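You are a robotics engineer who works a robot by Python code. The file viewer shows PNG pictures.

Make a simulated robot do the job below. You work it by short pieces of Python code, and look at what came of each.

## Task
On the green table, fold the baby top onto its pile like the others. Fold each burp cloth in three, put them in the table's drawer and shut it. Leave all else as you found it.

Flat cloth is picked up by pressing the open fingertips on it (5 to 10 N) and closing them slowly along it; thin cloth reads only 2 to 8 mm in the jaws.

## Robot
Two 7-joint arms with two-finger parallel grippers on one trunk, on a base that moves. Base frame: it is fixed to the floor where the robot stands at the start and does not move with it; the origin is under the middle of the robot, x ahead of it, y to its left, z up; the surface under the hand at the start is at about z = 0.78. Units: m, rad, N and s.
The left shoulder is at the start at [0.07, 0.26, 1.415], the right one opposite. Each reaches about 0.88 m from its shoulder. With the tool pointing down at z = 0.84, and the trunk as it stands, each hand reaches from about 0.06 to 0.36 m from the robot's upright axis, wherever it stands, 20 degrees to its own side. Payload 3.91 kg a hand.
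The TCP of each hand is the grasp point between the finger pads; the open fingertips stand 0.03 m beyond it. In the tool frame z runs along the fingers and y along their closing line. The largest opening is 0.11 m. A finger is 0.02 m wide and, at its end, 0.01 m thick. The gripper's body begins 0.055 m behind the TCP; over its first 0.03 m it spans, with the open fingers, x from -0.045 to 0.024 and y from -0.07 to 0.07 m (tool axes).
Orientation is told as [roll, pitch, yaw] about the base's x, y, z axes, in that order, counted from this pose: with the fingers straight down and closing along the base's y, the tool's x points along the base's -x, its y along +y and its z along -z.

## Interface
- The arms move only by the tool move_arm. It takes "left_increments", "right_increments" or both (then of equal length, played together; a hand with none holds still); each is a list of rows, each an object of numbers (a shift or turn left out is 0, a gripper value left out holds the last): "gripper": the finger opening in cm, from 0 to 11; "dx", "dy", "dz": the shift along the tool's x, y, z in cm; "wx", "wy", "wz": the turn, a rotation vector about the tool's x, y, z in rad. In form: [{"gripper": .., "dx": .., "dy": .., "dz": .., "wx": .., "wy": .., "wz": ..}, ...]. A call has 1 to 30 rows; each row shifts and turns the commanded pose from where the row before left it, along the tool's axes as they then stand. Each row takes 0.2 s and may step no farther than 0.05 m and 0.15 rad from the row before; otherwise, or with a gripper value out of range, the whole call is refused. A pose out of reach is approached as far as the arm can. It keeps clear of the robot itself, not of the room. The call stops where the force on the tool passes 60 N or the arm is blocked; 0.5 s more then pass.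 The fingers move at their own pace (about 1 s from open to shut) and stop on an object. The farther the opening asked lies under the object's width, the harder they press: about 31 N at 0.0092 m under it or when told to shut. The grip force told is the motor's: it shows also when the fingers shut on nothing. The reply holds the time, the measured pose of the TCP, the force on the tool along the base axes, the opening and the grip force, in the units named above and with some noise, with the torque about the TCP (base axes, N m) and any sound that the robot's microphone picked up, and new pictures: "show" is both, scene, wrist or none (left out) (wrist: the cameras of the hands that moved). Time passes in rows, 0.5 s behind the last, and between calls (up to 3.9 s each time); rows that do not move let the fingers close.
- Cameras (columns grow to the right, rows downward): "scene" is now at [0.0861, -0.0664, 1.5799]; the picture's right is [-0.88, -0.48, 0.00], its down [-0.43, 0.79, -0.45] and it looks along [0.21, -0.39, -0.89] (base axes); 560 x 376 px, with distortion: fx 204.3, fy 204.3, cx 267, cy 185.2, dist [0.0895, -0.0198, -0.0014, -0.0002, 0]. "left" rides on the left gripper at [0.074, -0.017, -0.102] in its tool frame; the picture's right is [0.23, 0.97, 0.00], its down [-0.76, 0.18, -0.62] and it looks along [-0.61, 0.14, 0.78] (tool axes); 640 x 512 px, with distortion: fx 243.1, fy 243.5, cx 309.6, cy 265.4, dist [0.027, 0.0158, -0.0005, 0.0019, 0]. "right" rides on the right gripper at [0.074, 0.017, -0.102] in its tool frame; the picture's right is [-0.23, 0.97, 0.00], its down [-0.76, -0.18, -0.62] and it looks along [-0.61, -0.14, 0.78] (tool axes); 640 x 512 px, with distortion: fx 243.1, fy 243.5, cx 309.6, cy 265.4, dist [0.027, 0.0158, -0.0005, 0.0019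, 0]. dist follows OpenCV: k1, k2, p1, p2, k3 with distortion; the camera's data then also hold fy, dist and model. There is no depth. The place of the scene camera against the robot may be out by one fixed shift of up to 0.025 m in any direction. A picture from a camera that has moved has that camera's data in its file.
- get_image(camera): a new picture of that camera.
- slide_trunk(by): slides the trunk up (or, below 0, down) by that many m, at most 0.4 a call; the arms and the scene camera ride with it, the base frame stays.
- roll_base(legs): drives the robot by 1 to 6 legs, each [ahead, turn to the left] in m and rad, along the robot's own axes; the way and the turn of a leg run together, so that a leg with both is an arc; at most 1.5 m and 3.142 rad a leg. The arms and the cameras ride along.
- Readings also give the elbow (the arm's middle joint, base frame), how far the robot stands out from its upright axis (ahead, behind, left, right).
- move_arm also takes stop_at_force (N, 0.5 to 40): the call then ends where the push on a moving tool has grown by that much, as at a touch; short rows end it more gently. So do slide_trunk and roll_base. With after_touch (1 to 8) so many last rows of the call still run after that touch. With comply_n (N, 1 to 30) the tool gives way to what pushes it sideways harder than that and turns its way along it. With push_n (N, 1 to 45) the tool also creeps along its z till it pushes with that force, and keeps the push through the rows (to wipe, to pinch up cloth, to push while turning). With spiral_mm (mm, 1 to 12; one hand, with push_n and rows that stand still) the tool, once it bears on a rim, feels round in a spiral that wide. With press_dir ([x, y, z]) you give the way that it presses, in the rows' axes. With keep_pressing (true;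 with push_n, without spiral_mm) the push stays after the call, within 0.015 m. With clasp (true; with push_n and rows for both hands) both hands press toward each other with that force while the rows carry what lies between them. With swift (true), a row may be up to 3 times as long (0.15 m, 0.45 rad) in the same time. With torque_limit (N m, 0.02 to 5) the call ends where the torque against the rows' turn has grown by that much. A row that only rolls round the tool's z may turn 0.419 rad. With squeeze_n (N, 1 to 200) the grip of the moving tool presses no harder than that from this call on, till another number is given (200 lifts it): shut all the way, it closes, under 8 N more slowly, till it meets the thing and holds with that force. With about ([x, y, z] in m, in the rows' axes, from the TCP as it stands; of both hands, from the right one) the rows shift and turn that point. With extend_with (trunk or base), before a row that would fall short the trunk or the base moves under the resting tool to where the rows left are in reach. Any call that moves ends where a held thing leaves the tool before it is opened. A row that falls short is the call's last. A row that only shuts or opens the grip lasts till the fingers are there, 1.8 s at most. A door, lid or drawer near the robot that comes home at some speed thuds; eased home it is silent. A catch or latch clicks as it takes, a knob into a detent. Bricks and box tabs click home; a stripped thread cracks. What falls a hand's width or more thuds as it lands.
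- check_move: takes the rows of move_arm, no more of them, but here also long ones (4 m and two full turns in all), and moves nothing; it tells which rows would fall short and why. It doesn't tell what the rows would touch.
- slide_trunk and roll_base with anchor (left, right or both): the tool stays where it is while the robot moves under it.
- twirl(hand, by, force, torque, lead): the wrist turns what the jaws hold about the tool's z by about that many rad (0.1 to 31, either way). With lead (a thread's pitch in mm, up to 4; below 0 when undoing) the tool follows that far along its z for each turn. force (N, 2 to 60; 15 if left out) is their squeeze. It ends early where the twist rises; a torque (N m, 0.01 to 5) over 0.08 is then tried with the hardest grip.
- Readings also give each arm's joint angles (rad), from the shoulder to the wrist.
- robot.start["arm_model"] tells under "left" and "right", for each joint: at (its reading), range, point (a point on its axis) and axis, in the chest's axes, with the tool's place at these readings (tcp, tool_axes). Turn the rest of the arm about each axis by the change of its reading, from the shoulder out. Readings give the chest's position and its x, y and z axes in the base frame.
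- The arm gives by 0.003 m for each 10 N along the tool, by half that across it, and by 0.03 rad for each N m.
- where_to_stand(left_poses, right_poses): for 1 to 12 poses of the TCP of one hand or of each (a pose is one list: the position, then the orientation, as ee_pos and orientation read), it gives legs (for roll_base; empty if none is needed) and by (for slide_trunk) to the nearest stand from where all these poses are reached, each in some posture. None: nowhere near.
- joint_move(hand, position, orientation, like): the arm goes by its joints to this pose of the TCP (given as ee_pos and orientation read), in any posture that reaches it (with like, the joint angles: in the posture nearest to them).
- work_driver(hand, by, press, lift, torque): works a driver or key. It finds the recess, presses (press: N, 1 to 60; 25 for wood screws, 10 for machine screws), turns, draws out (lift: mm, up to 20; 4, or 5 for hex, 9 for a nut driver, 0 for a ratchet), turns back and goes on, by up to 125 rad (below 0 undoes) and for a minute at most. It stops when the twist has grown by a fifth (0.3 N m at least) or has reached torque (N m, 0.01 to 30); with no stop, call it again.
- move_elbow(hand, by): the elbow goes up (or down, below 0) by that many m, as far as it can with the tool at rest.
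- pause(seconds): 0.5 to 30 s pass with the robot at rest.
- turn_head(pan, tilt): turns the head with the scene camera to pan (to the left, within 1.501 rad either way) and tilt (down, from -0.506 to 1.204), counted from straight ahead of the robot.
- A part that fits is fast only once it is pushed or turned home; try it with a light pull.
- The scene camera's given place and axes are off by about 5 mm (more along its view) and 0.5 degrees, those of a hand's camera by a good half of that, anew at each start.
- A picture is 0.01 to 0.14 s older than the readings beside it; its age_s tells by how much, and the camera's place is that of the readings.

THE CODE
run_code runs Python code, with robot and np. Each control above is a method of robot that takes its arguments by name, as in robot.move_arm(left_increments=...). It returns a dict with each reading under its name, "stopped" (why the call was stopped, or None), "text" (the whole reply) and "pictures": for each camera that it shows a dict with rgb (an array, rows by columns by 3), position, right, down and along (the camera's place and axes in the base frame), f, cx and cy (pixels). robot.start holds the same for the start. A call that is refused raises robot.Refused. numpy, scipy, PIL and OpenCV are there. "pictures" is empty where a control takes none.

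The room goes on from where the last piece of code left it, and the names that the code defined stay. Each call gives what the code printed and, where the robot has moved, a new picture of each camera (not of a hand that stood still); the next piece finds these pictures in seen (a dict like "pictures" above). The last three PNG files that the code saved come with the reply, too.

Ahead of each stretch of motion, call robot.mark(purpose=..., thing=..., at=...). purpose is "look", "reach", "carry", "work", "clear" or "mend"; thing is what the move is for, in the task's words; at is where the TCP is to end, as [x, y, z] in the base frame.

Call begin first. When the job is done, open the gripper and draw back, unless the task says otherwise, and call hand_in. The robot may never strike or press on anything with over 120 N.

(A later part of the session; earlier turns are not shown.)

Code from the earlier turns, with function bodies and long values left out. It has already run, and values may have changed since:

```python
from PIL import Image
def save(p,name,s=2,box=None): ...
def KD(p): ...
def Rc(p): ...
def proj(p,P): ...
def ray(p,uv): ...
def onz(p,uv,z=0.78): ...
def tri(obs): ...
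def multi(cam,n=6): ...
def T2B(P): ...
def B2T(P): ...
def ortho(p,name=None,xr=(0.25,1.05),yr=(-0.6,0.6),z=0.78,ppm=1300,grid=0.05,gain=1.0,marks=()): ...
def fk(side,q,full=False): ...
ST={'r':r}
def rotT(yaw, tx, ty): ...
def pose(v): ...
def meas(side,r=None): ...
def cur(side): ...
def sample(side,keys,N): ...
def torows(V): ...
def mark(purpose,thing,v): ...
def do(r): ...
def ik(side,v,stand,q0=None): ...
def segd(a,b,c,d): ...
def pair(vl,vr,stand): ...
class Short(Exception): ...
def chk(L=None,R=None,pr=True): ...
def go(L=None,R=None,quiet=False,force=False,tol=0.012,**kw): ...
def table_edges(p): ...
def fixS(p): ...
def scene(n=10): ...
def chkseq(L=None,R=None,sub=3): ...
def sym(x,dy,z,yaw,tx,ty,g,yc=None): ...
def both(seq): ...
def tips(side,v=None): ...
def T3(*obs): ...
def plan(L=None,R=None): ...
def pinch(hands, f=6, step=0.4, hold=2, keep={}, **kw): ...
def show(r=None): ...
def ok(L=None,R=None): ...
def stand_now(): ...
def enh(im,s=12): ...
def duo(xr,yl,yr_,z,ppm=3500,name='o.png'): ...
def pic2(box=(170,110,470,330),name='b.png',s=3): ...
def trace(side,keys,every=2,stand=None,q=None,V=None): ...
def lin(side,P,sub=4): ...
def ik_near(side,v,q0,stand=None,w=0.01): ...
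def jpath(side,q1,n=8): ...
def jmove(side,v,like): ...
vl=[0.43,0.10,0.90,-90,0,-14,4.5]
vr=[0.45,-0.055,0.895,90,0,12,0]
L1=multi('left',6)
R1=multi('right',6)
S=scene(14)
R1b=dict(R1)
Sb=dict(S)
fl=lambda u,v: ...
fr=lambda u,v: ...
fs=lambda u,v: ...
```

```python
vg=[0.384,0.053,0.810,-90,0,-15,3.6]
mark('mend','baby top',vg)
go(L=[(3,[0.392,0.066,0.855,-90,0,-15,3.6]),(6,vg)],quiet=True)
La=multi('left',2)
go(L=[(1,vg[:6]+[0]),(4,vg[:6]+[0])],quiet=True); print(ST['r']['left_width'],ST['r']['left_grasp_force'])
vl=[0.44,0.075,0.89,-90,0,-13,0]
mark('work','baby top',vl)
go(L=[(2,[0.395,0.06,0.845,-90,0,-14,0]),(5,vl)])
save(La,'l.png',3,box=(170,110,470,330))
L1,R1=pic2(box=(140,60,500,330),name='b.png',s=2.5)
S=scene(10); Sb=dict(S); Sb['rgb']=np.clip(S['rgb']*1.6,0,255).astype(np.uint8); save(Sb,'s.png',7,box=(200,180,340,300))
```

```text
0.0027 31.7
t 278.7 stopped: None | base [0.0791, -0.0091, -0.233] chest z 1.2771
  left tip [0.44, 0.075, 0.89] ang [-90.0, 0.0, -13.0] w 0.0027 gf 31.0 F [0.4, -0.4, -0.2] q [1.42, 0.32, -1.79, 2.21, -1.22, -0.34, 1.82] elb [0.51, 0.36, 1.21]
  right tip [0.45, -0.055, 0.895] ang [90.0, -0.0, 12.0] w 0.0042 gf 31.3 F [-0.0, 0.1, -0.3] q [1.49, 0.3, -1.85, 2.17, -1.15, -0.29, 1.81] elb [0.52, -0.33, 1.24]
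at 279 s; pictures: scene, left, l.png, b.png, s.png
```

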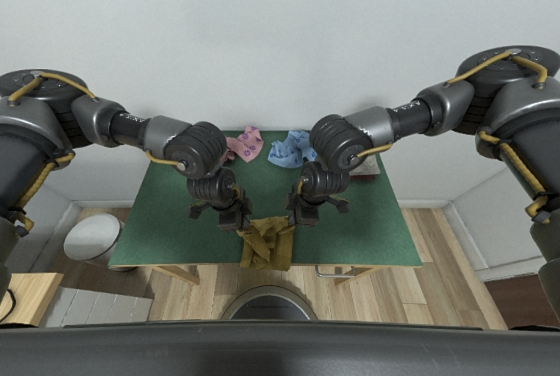

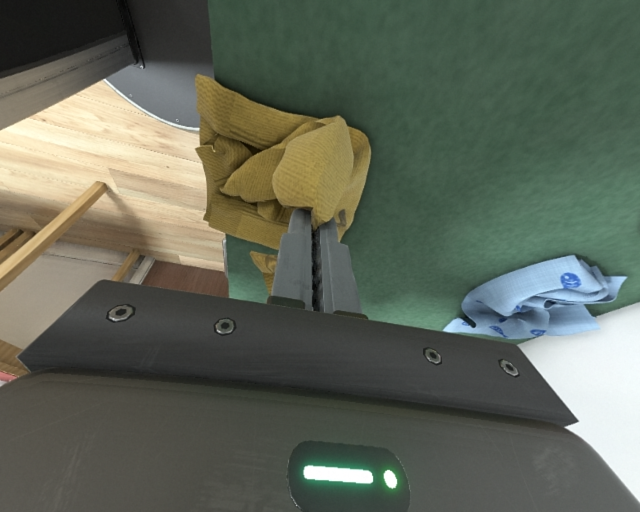

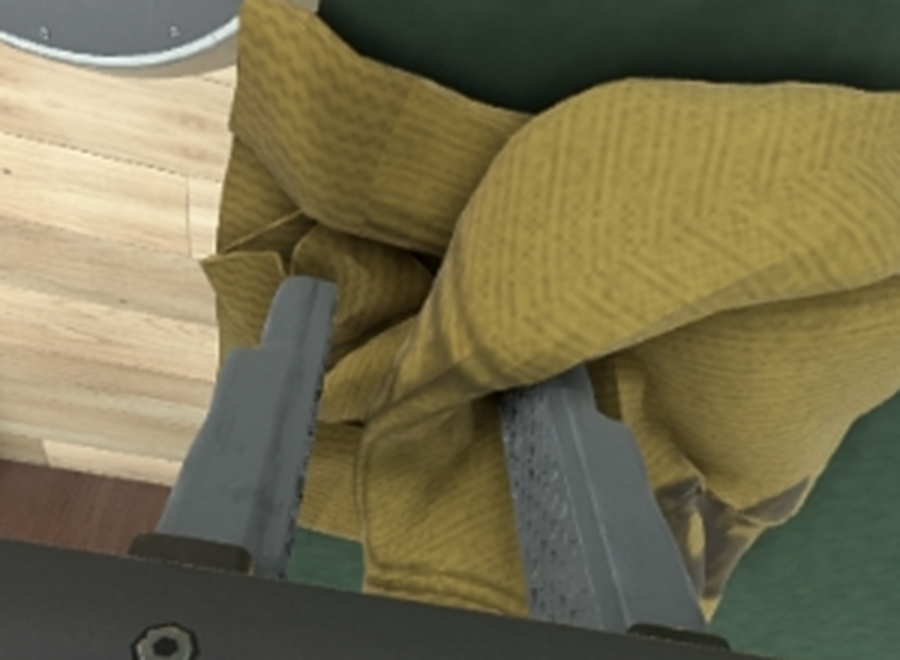

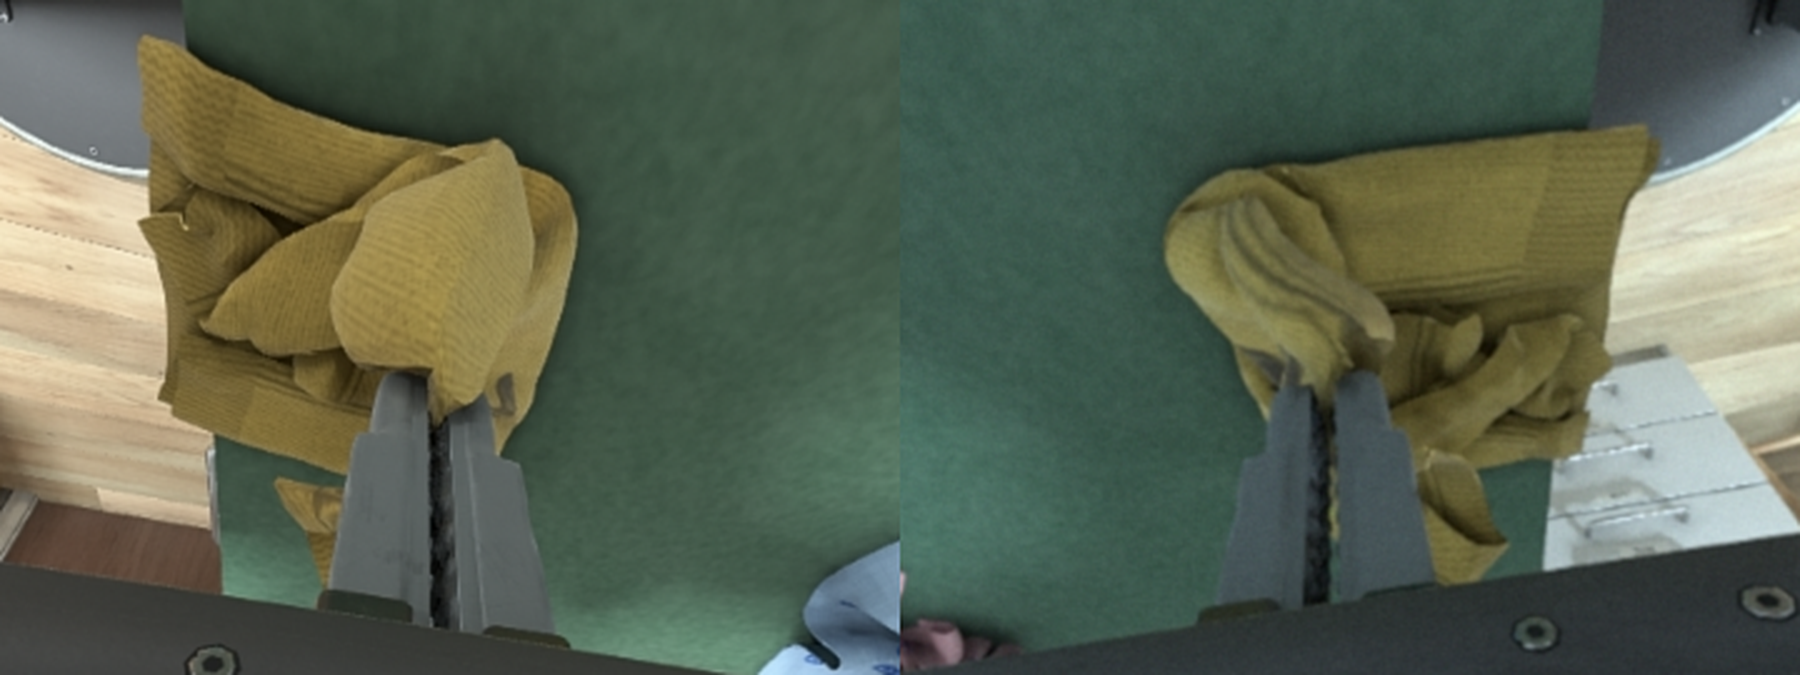

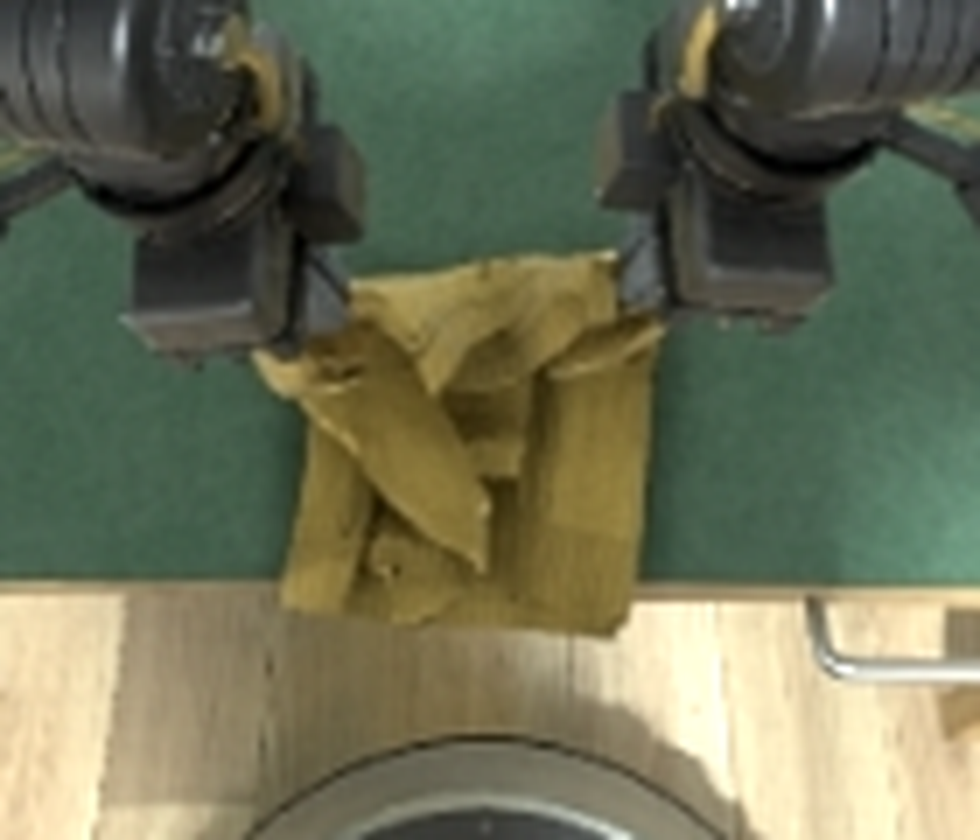

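```python
KL=[(3,[0.49,0.076,0.925,-90,-3,-13,0]),(6,[0.56,0.074,0.895,-90,-10,-13,0]),(9,[0.615,0.072,0.84,-90,-20,-13,0]),(12,[0.643,0.071,0.803,-90,-28,-13,0])]
KR=[(3,[0.49,-0.060,0.922,90,-3,13,0]),(6,[0.556,-0.063,0.893,90,-10,13,0]),(9,[0.610,-0.065,0.84,90,-20,13,0]),(12,[0.636,-0.066,0.803,90,-28,13,0])]
mark('work','baby top',KR[-1][1])
chk(KL,KR)
go(KL,KR)
L1,R1=pic2(box=(100,60,540,330),name='b.png',s=2)
S=scene(10); ortho(S,'s.png',xr=(0.30,0.74),yr=(-0.16,0.18),z=0.79,ppm=2600,grid=0.02,gain=1.6)
```

```text
CHECK: left hand would fall short: row 11, 12 (row 11: joint 3 at its end (1 is at the shoulder); short by 0.004 m and 0.017 rad; another posture of the arm reaches the last pose; with extend_with the robot looks for a place from which the rows are in reach)
right hand would fall short: row 12 (row 12: joint 3 at its end (1 is at the shoulder); short by 0.007 m and 0.017 rad; another posture of the arm reaches the last pose; with extend_with the robot looks for a place from which the rows are in reach)
Traceback (most recent call last):
  File "code89", line 5, in <module>
    go(KL,KR)
    ~~^^^^^^^
  File "code9", line 11, in go
    if 'fall short:' in t: raise Short('not run: '+t)
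                           ^^^^^^^^^^^^^^^^^^^^^^^^^^
Short: not run: left hand would fall short: row 11, 12 (row 11: joint 3 at its end (1 is at the shoulder); short by 0.004 m and 0.017 rad; another posture of the arm reaches the last pose; with extend_with the robot looks for a place from which the rows are in reach)
right hand would fall short: row 12 (row 12: joint 3 at its end (1 is at the shoulder); short by 0.007 m and 0.017 rad; another posture of the arm reaches the last pose; with extend_with the robot looks for a place from which the rows are in reach)
at 279 s; pictures: scene
```

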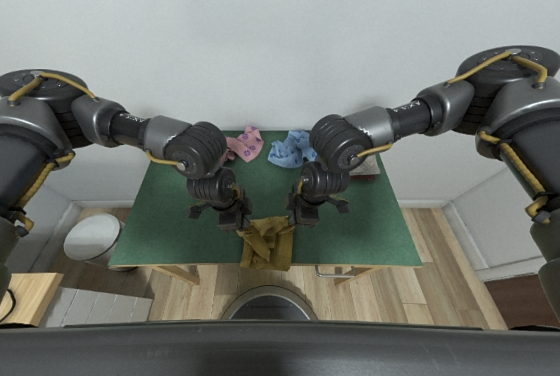

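```python
def keys(t,ty=13,rel=False):
    KL=[(3,[0.49,0.076,0.925,-90,-0.1*t,-13,0]),(6,[0.56,0.074,0.895,-90,-0.35*t,-13,0]),(9,[0.615,0.072,0.84,-90,-0.7*t,-ty,0]),(12,[0.643,0.071,0.803,-90,-t,-ty,0])]
    KR=[(3,[0.49,-0.060,0.922,90,-0.1*t,13,0]),(6,[0.556,-0.063,0.893,90,-0.35*t,13,0]),(9,[0.610,-0.065,0.84,90,-0.7*t,ty,0]),(12,[0.636,-0.066,0.803,90,-t,ty,0])]
    if rel:
        KL+=[(15,[0.66,0.071,0.80,-90,-t*0.7,-ty,4]),(18,[0.68,0.071,0.82,-90,-t*0.3,-ty,4])]
        KR+=[(15,[0.655,-0.066,0.80,90,-t*0.7,ty,4]),(18,[0.675,-0.066,0.82,90,-t*0.3,ty,4])]
    return KL,KR
for t in (24,20,16):
    for ty in (13,22): print(t,ty,ok(*keys(t,ty)),ok(*keys(t,ty,True)))
```

```text
24 13 True True
24 22 True True
20 13 True True
20 22 True True
16 13 True True
16 22 True True
at 279 s; pictures: scene
```

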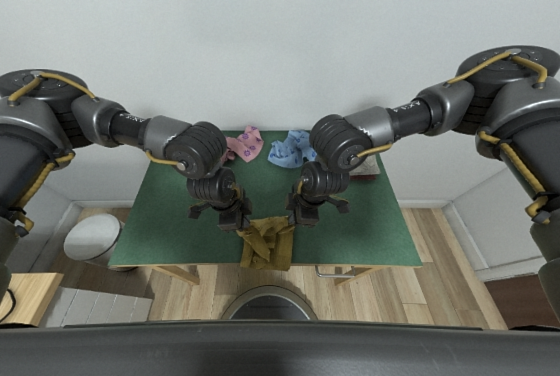

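```python
KL,KR=keys(22)
go(KL,KR)
L1,R1=pic2(box=(100,60,540,330),name='b.png',s=2)
S=scene(10); ortho(S,'s.png',xr=(0.30,0.74),yr=(-0.16,0.18),z=0.79,ppm=2600,grid=0.02,gain=1.6)
```

```text
t 282.1 stopped: None | base [0.0791, -0.0091, -0.233] chest z 1.277
  left tip [0.643, 0.071, 0.803] ang [-90.0, -22.0, -13.0] w 0.0027 gf 31.0 F [0.4, -0.4, -0.2] q [1.32, -0.21, -2.45, 0.39, -1.02, 1.04, 0.85] elb [0.5, 0.17, 1.16]
  right tip [0.636, -0.066, 0.803] ang [90.0, -22.0, 13.0] w 0.0041 gf 30.8 F [-0.5, 0.2, -0.3] q [1.35, -0.12, -2.29, 0.55, -1.07, 0.87, 0.82] elb [0.51, -0.18, 1.18]
at 282 s; pictures: scene, right, left, b.png, s.png
```

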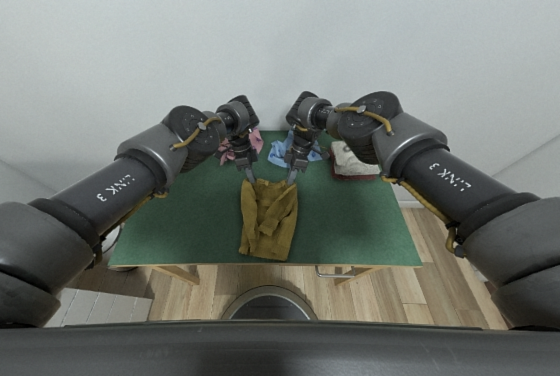

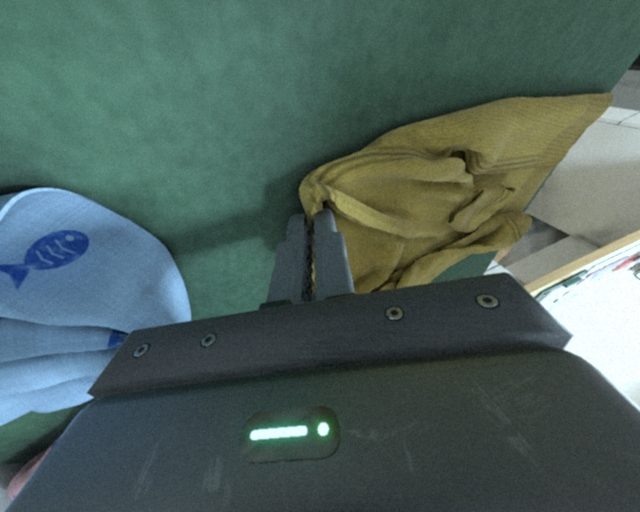

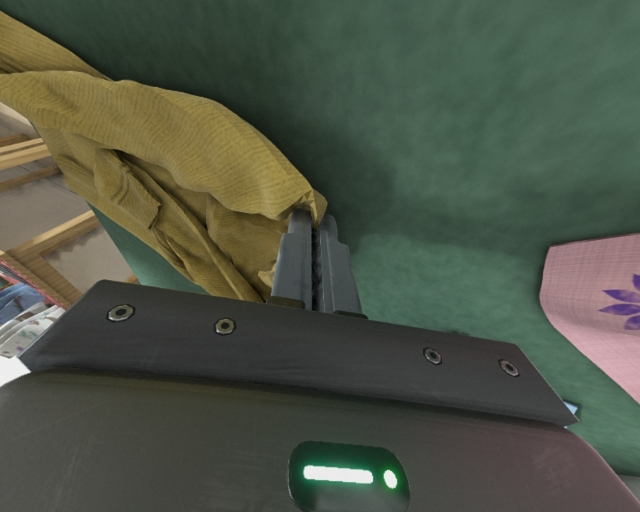

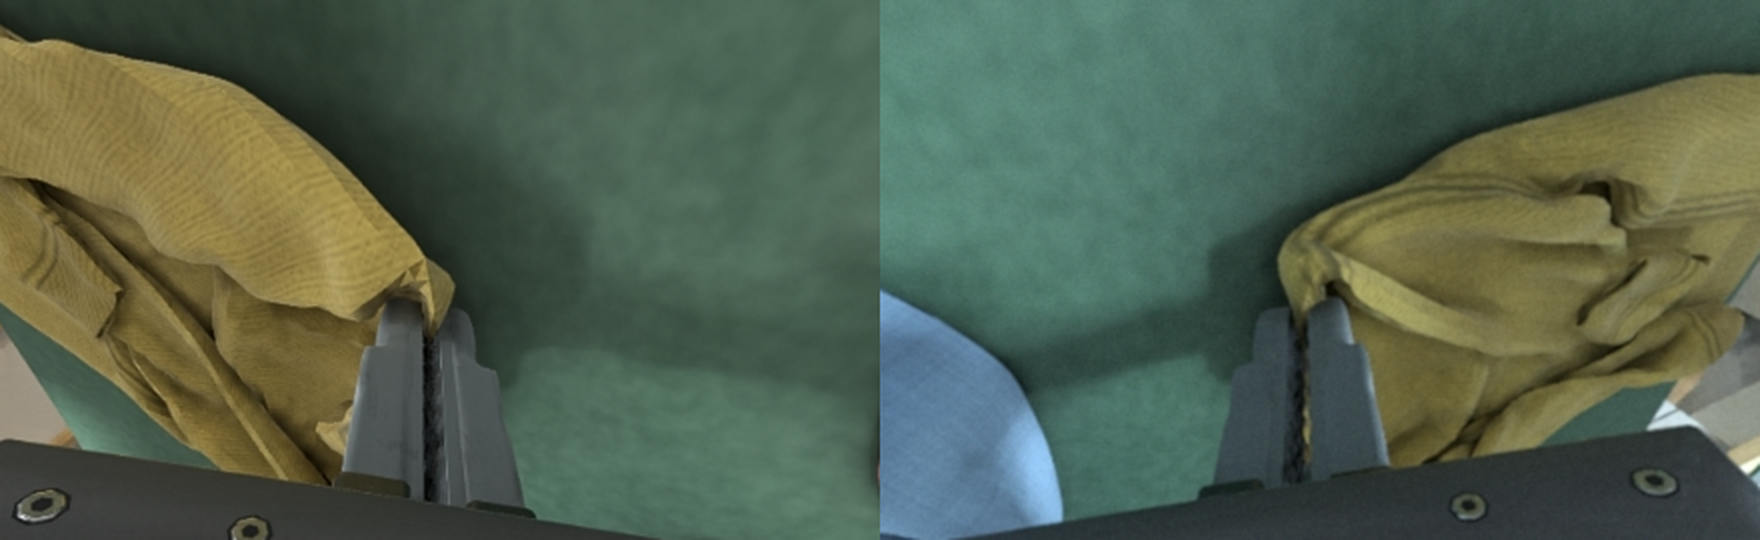

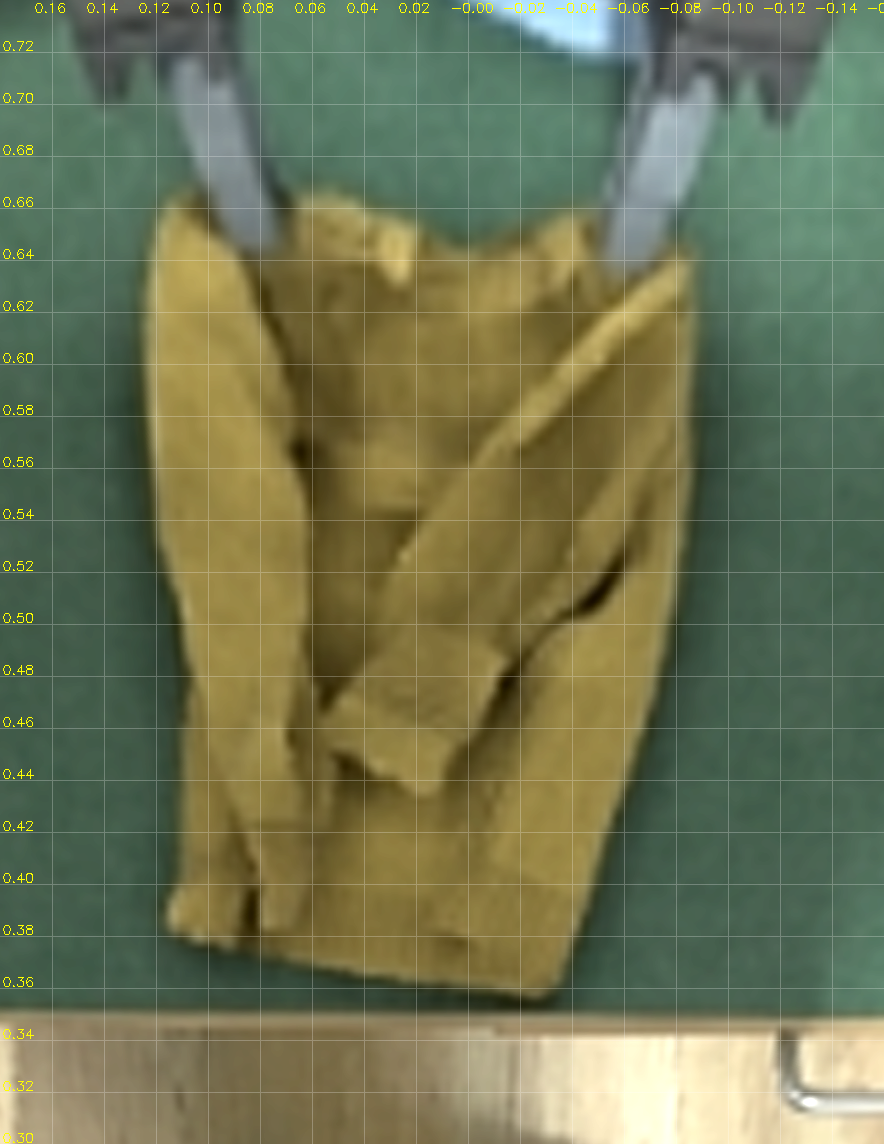

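```python
KL=[(1,[0.645,0.071,0.798,-90,-22,-13,0]),(2,[0.650,0.071,0.795,-90,-20,-13,3.5]),(4,[0.668,0.071,0.797,-90,-13,-13,3.5]),(6,[0.682,0.073,0.825,-90,-5,-13,3.5]),(9,[0.655,0.10,0.875,-70,5,-14,3.6]),(15,[0.59,0.125,0.875,-15,10,-15,3.6])]
KR=[(1,[0.638,-0.066,0.798,90,-22,13,0]),(2,[0.643,-0.066,0.795,90,-20,13,3.5]),(4,[0.663,-0.066,0.797,90,-13,13,3.5]),(6,[0.677,-0.068,0.825,90,-5,13,3.5]),(9,[0.65,-0.08,0.875,70,5,14,3.6]),(15,[0.585,-0.085,0.875,15,10,15,3.6])]
mark('clear','baby top',KR[-1][1])
if chk(KL,KR):
    go(KL,KR)
    L1,R1=pic2(box=(100,30,540,330),name='b.png',s=2)
    S=scene(10); ortho(S,'s.png',xr=(0.30,0.74),yr=(-0.16,0.18),z=0.79,ppm=2600,grid=0.02,gain=1.6)
```

```text
CHECK: every row is in reach
t 287.2 stopped: None | base [0.0791, -0.0091, -0.233] chest z 1.2771
  left tip [0.59, 0.126, 0.875] ang [-15.0, 10.0, -15.0] w 0.0347 gf 0.1 F [0.6, -0.6, -0.3] q [1.25, 0.51, -1.51, 1.83, -1.22, -0.38, 2.51] elb [0.48, 0.43, 1.17]
  right tip [0.585, -0.085, 0.875] ang [15.0, 10.0, 15.0] w 0.0351 gf 0.0 F [0.1, 0.3, 0.1] q [1.28, 0.46, -1.57, 1.83, -1.2, -0.38, 2.57] elb [0.49, -0.39, 1.18]
at 287 s; pictures: scene, right, left, b.png, s.png
```

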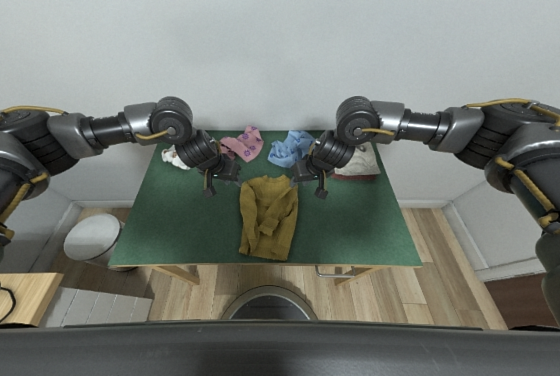

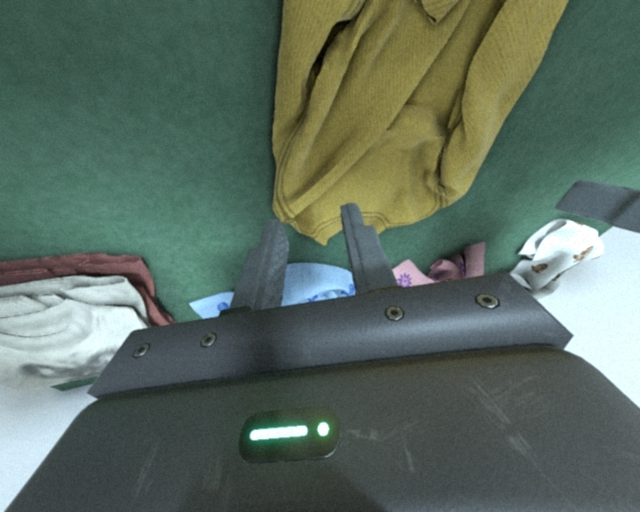

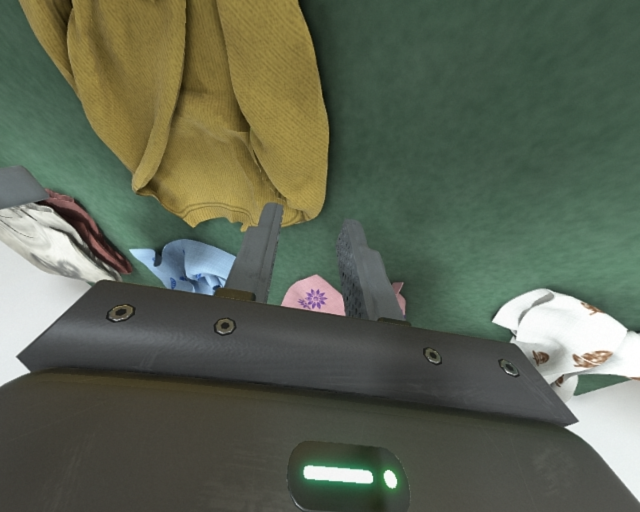

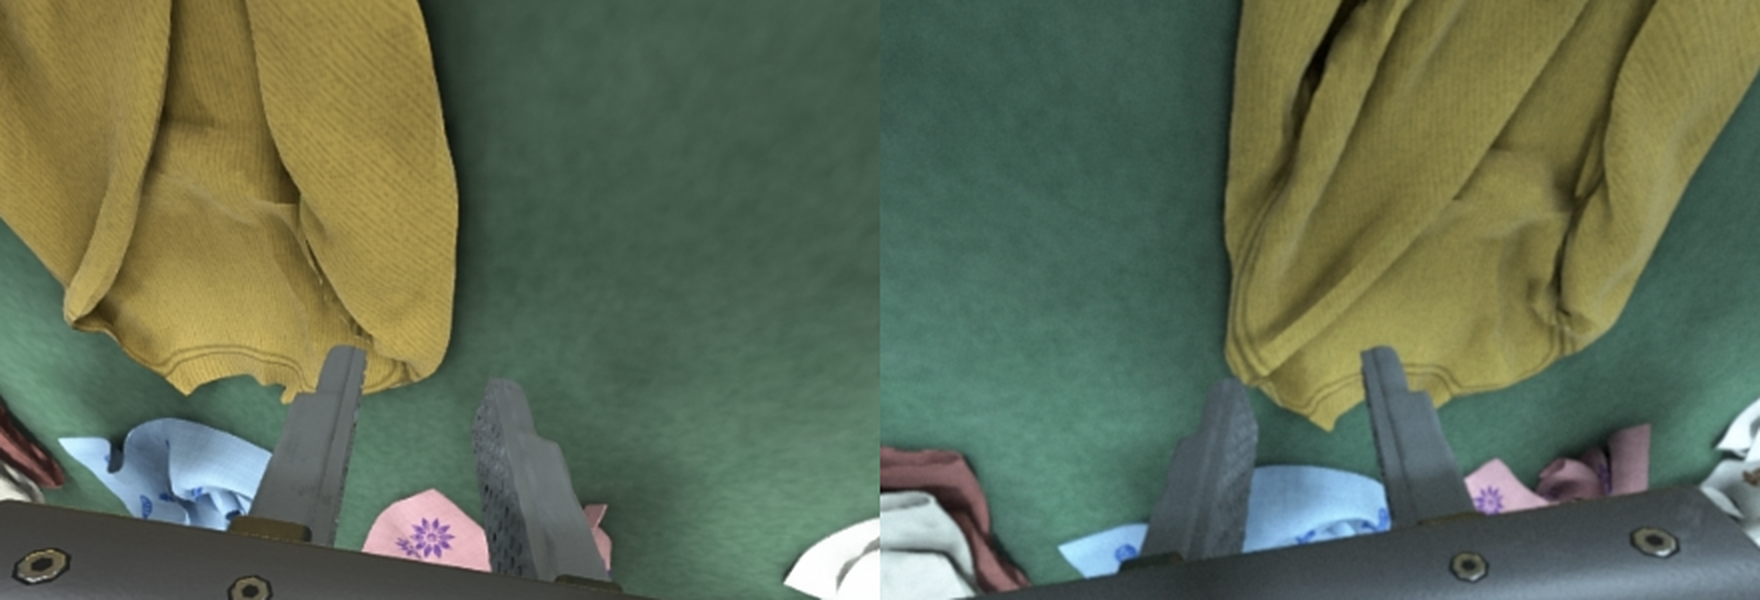

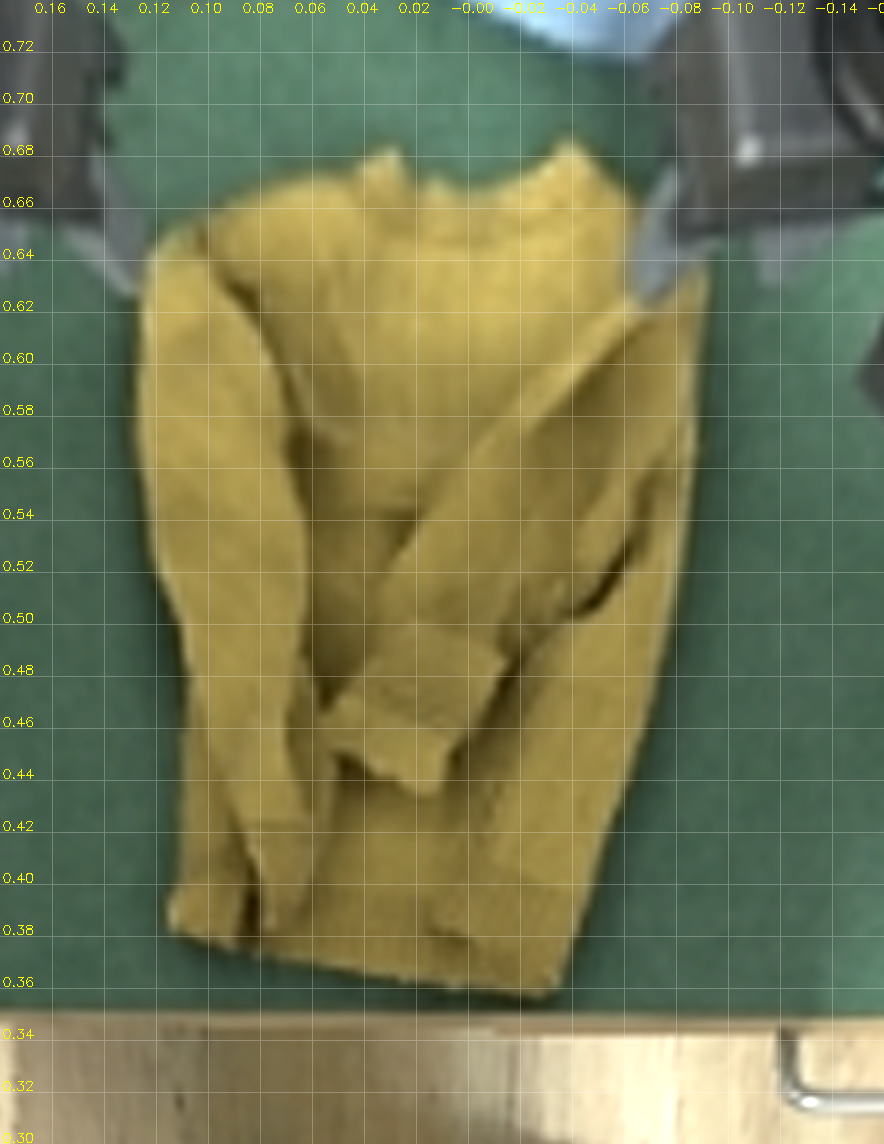

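```python
L1=multi('left',6);R1=multi('right',6)
i1=ortho(L1,'l.png',xr=(0.46,0.70),yr=(-0.11,0.15),z=0.79,ppm=4200,grid=0.02,gain=1.15)
i2=ortho(R1,'r.png',xr=(0.46,0.70),yr=(-0.11,0.15),z=0.79,ppm=4200,grid=0.02,gain=1.3)
Image.fromarray(enh(i1,20)).save('l.png'); Image.fromarray(enh(i2,20)).save('r.png')
```

```text
at 287 s; pictures: l.png, r.png
```

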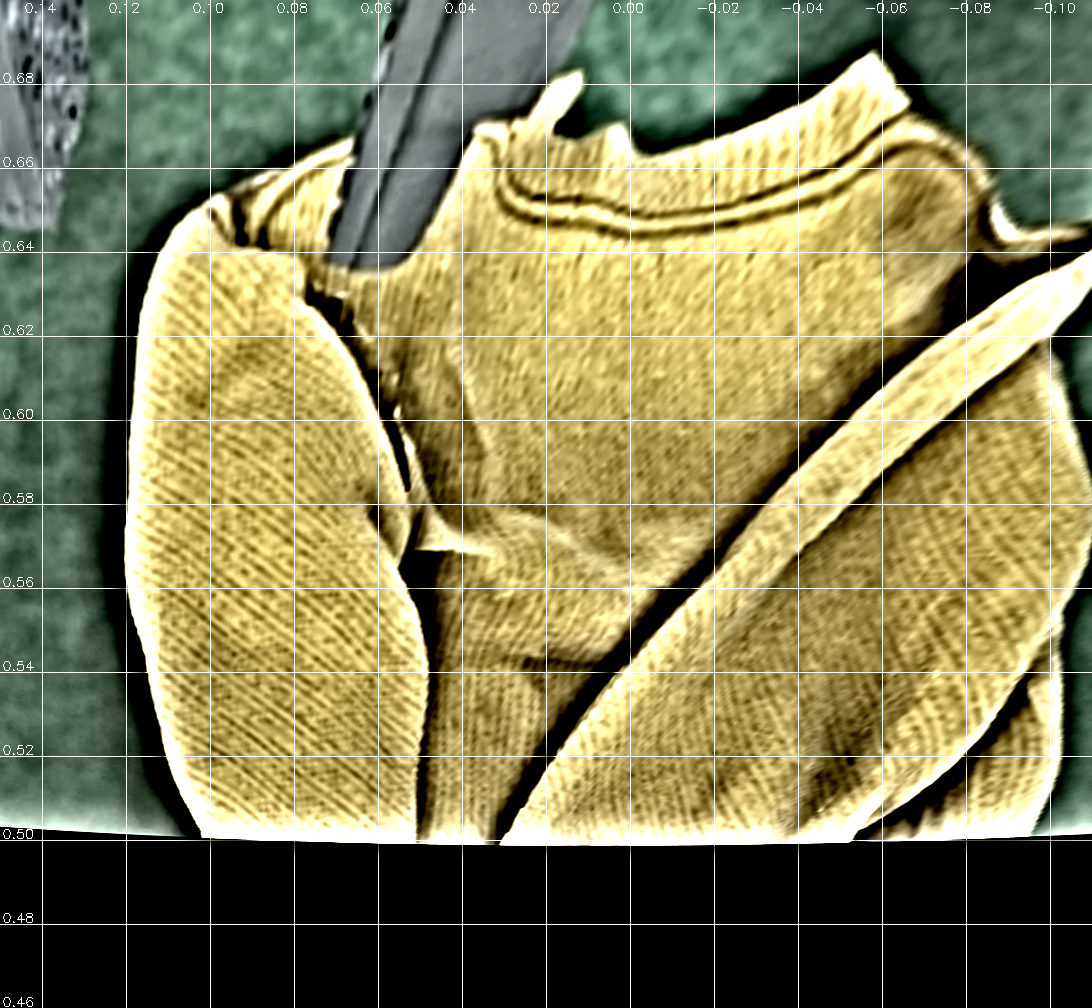

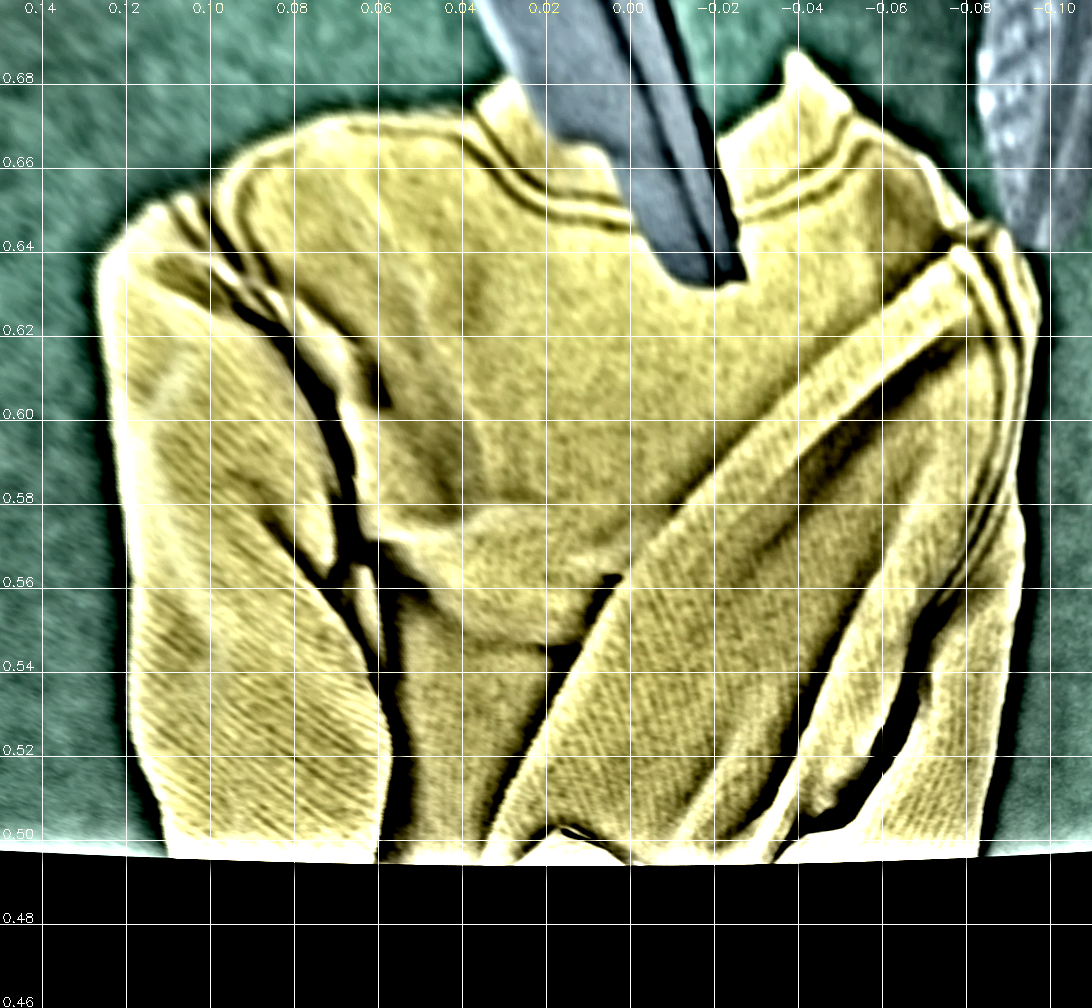

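```python
vl=[0.588,0.117,0.789,-12,4,-10,3.2]; vr=[0.568,-0.052,0.797,8,4,12,3.4]
mark('reach','baby top',vl)
go(L=[(5,vl)],R=[(5,vr)])
L1,R1=pic2(box=(130,60,510,330),name='b.png',s=2.4)
```

```text
t 288.7 stopped: None | base [0.0791, -0.0091, -0.233] chest z 1.2784
  left tip [0.587, 0.116, 0.789] ang [-12.0, 4.0, -10.0] w 0.0316 gf 0.1 F [0.5, -0.6, 0.1] q [1.15, 0.38, -1.6, 1.54, -1.17, -0.36, 2.42] elb [0.48, 0.38, 1.13]
  right tip [0.568, -0.051, 0.797] ang [8.0, 4.0, 12.0] w 0.0351 gf 0.1 F [0.0, 0.4, 0.5] q [1.17, 0.3, -1.63, 1.58, -1.15, -0.38, 2.6] elb [0.49, -0.33, 1.13]
at 289 s; pictures: scene, right, left, b.png
```

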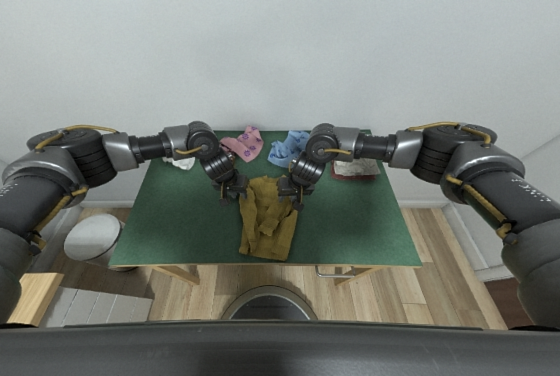

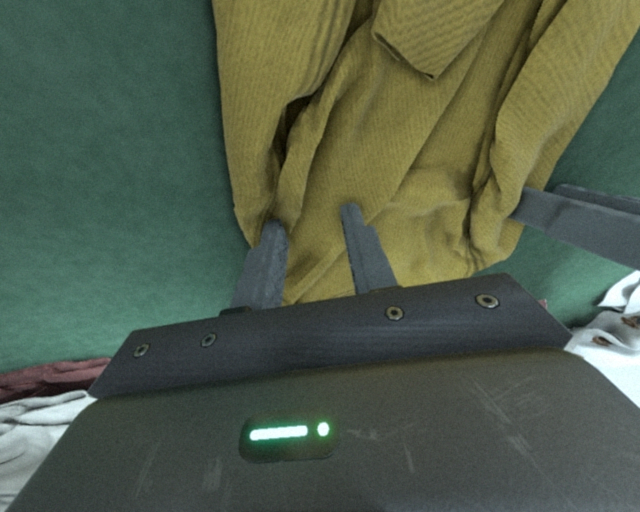

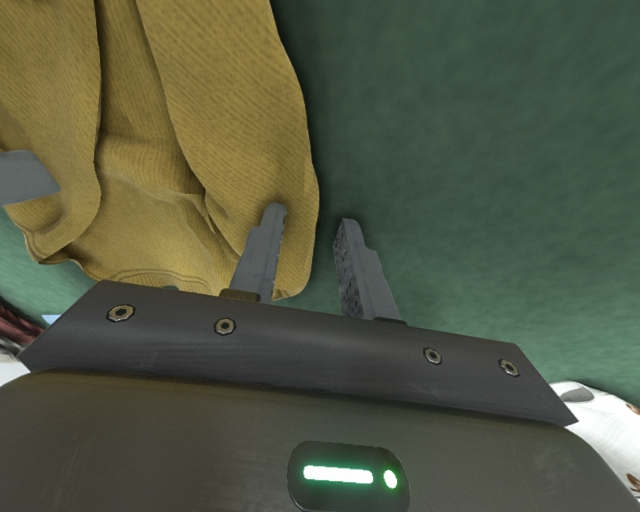

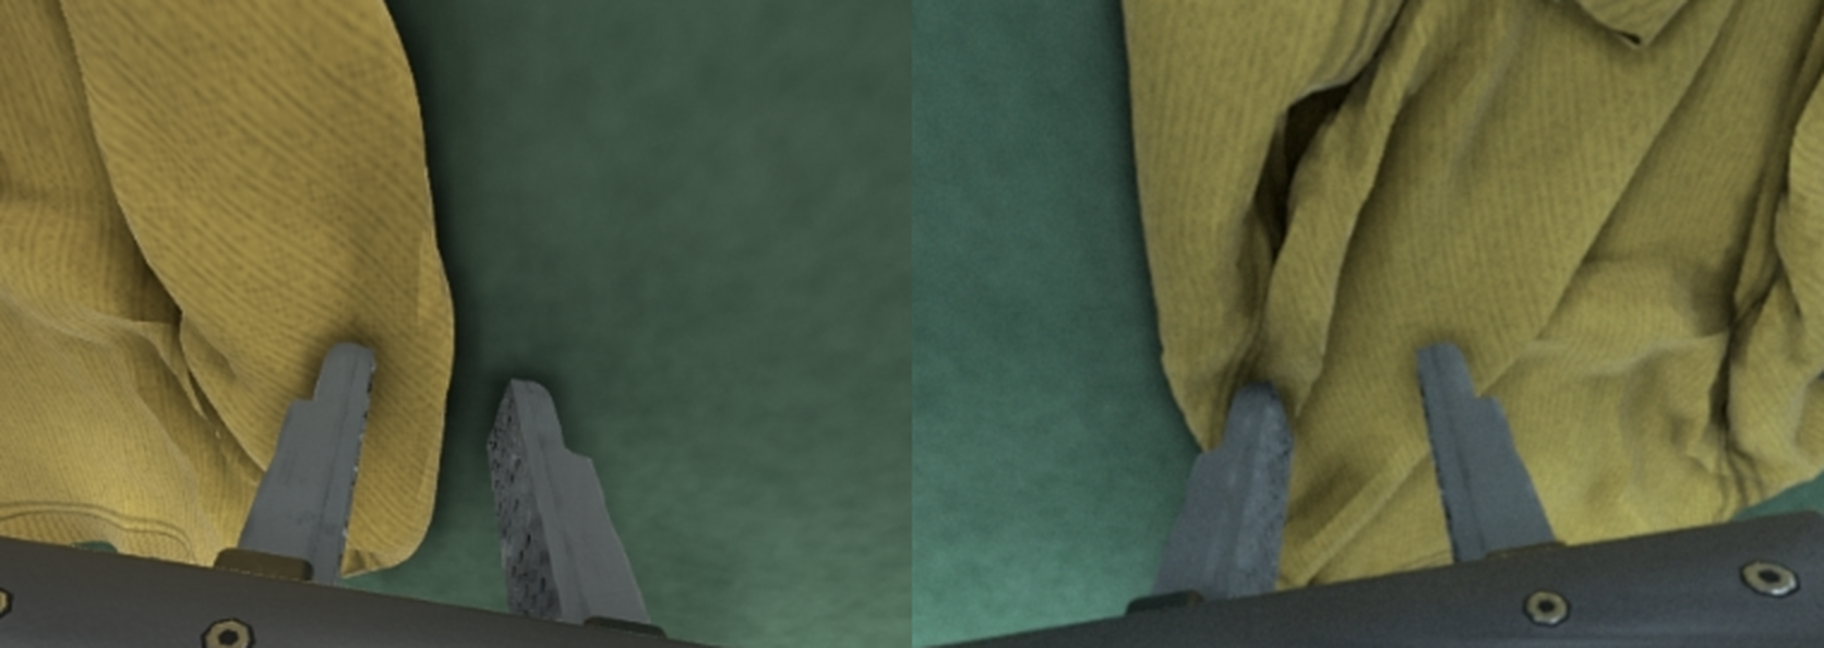

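```python
mark('work','baby top',[0.575,-0.02,0.805,8,4,12])
pinch(['left','right'],f=3,step=0.6,keep={'left':(0,-1)})
cl=cur('left'); cr=cur('right')
KL=[(2,[cl[0],cl[1]-0.002,0.805,-12,4,-10,0]),(6,[0.59,0.092,0.825,-12,4,-14,0])]
KR=[(2,[cr[0],cr[1]+0.003,0.803,8,4,13,0]),(6,[cr[0]+0.006,cr[1]+0.03,0.803,8,4,17,0])]
go(KL,KR)
L1,R1=pic2(box=(130,30,510,330),name='b.png',s=2.4)
S=scene(10); ortho(S,'s.png',xr=(0.30,0.74),yr=(-0.16,0.18),z=0.79,ppm=2600,grid=0.02,gain=1.6)
```

```text
t 290.6 stopped: None | base [0.0791, -0.0091, -0.233] chest z 1.2784
  left tip [0.585, 0.102, 0.786] ang [-12.0, 4.0, -10.0] w 0.0022 gf 31.2 F [0.3, 0.3, 2.6] q [1.14, 0.35, -1.6, 1.52, -1.17, -0.37, 2.43] elb [0.48, 0.37, 1.13]
  right tip [0.568, -0.051, 0.793] ang [8.0, 4.0, 12.0] w 0.0 gf 23.3 F [0.1, -0.1, 0.2] q [1.17, 0.3, -1.64, 1.57, -1.15, -0.37, 2.58] elb [0.49, -0.33, 1.13]
t 292.2 stopped: None | base [0.0791, -0.0091, -0.233] chest z 1.2783
  left tip [0.59, 0.091, 0.824] ang [-12.0, 4.0, -14.0] w 0.0022 gf 30.8 F [0.2, -0.4, -0.1] q [1.18, 0.38, -1.53, 1.59, -1.2, -0.32, 2.46] elb [0.49, 0.38, 1.14]
  right tip [0.574, -0.021, 0.803] ang [8.0, 4.0, 17.0] w 0.0 gf 23.0 F [0.1, 0.1, -0.4] q [1.15, 0.29, -1.59, 1.56, -1.09, -0.35, 2.54] elb [0.49, -0.33, 1.12]
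at 292 s; pictures: scene, right, left, b.png, s.png
```

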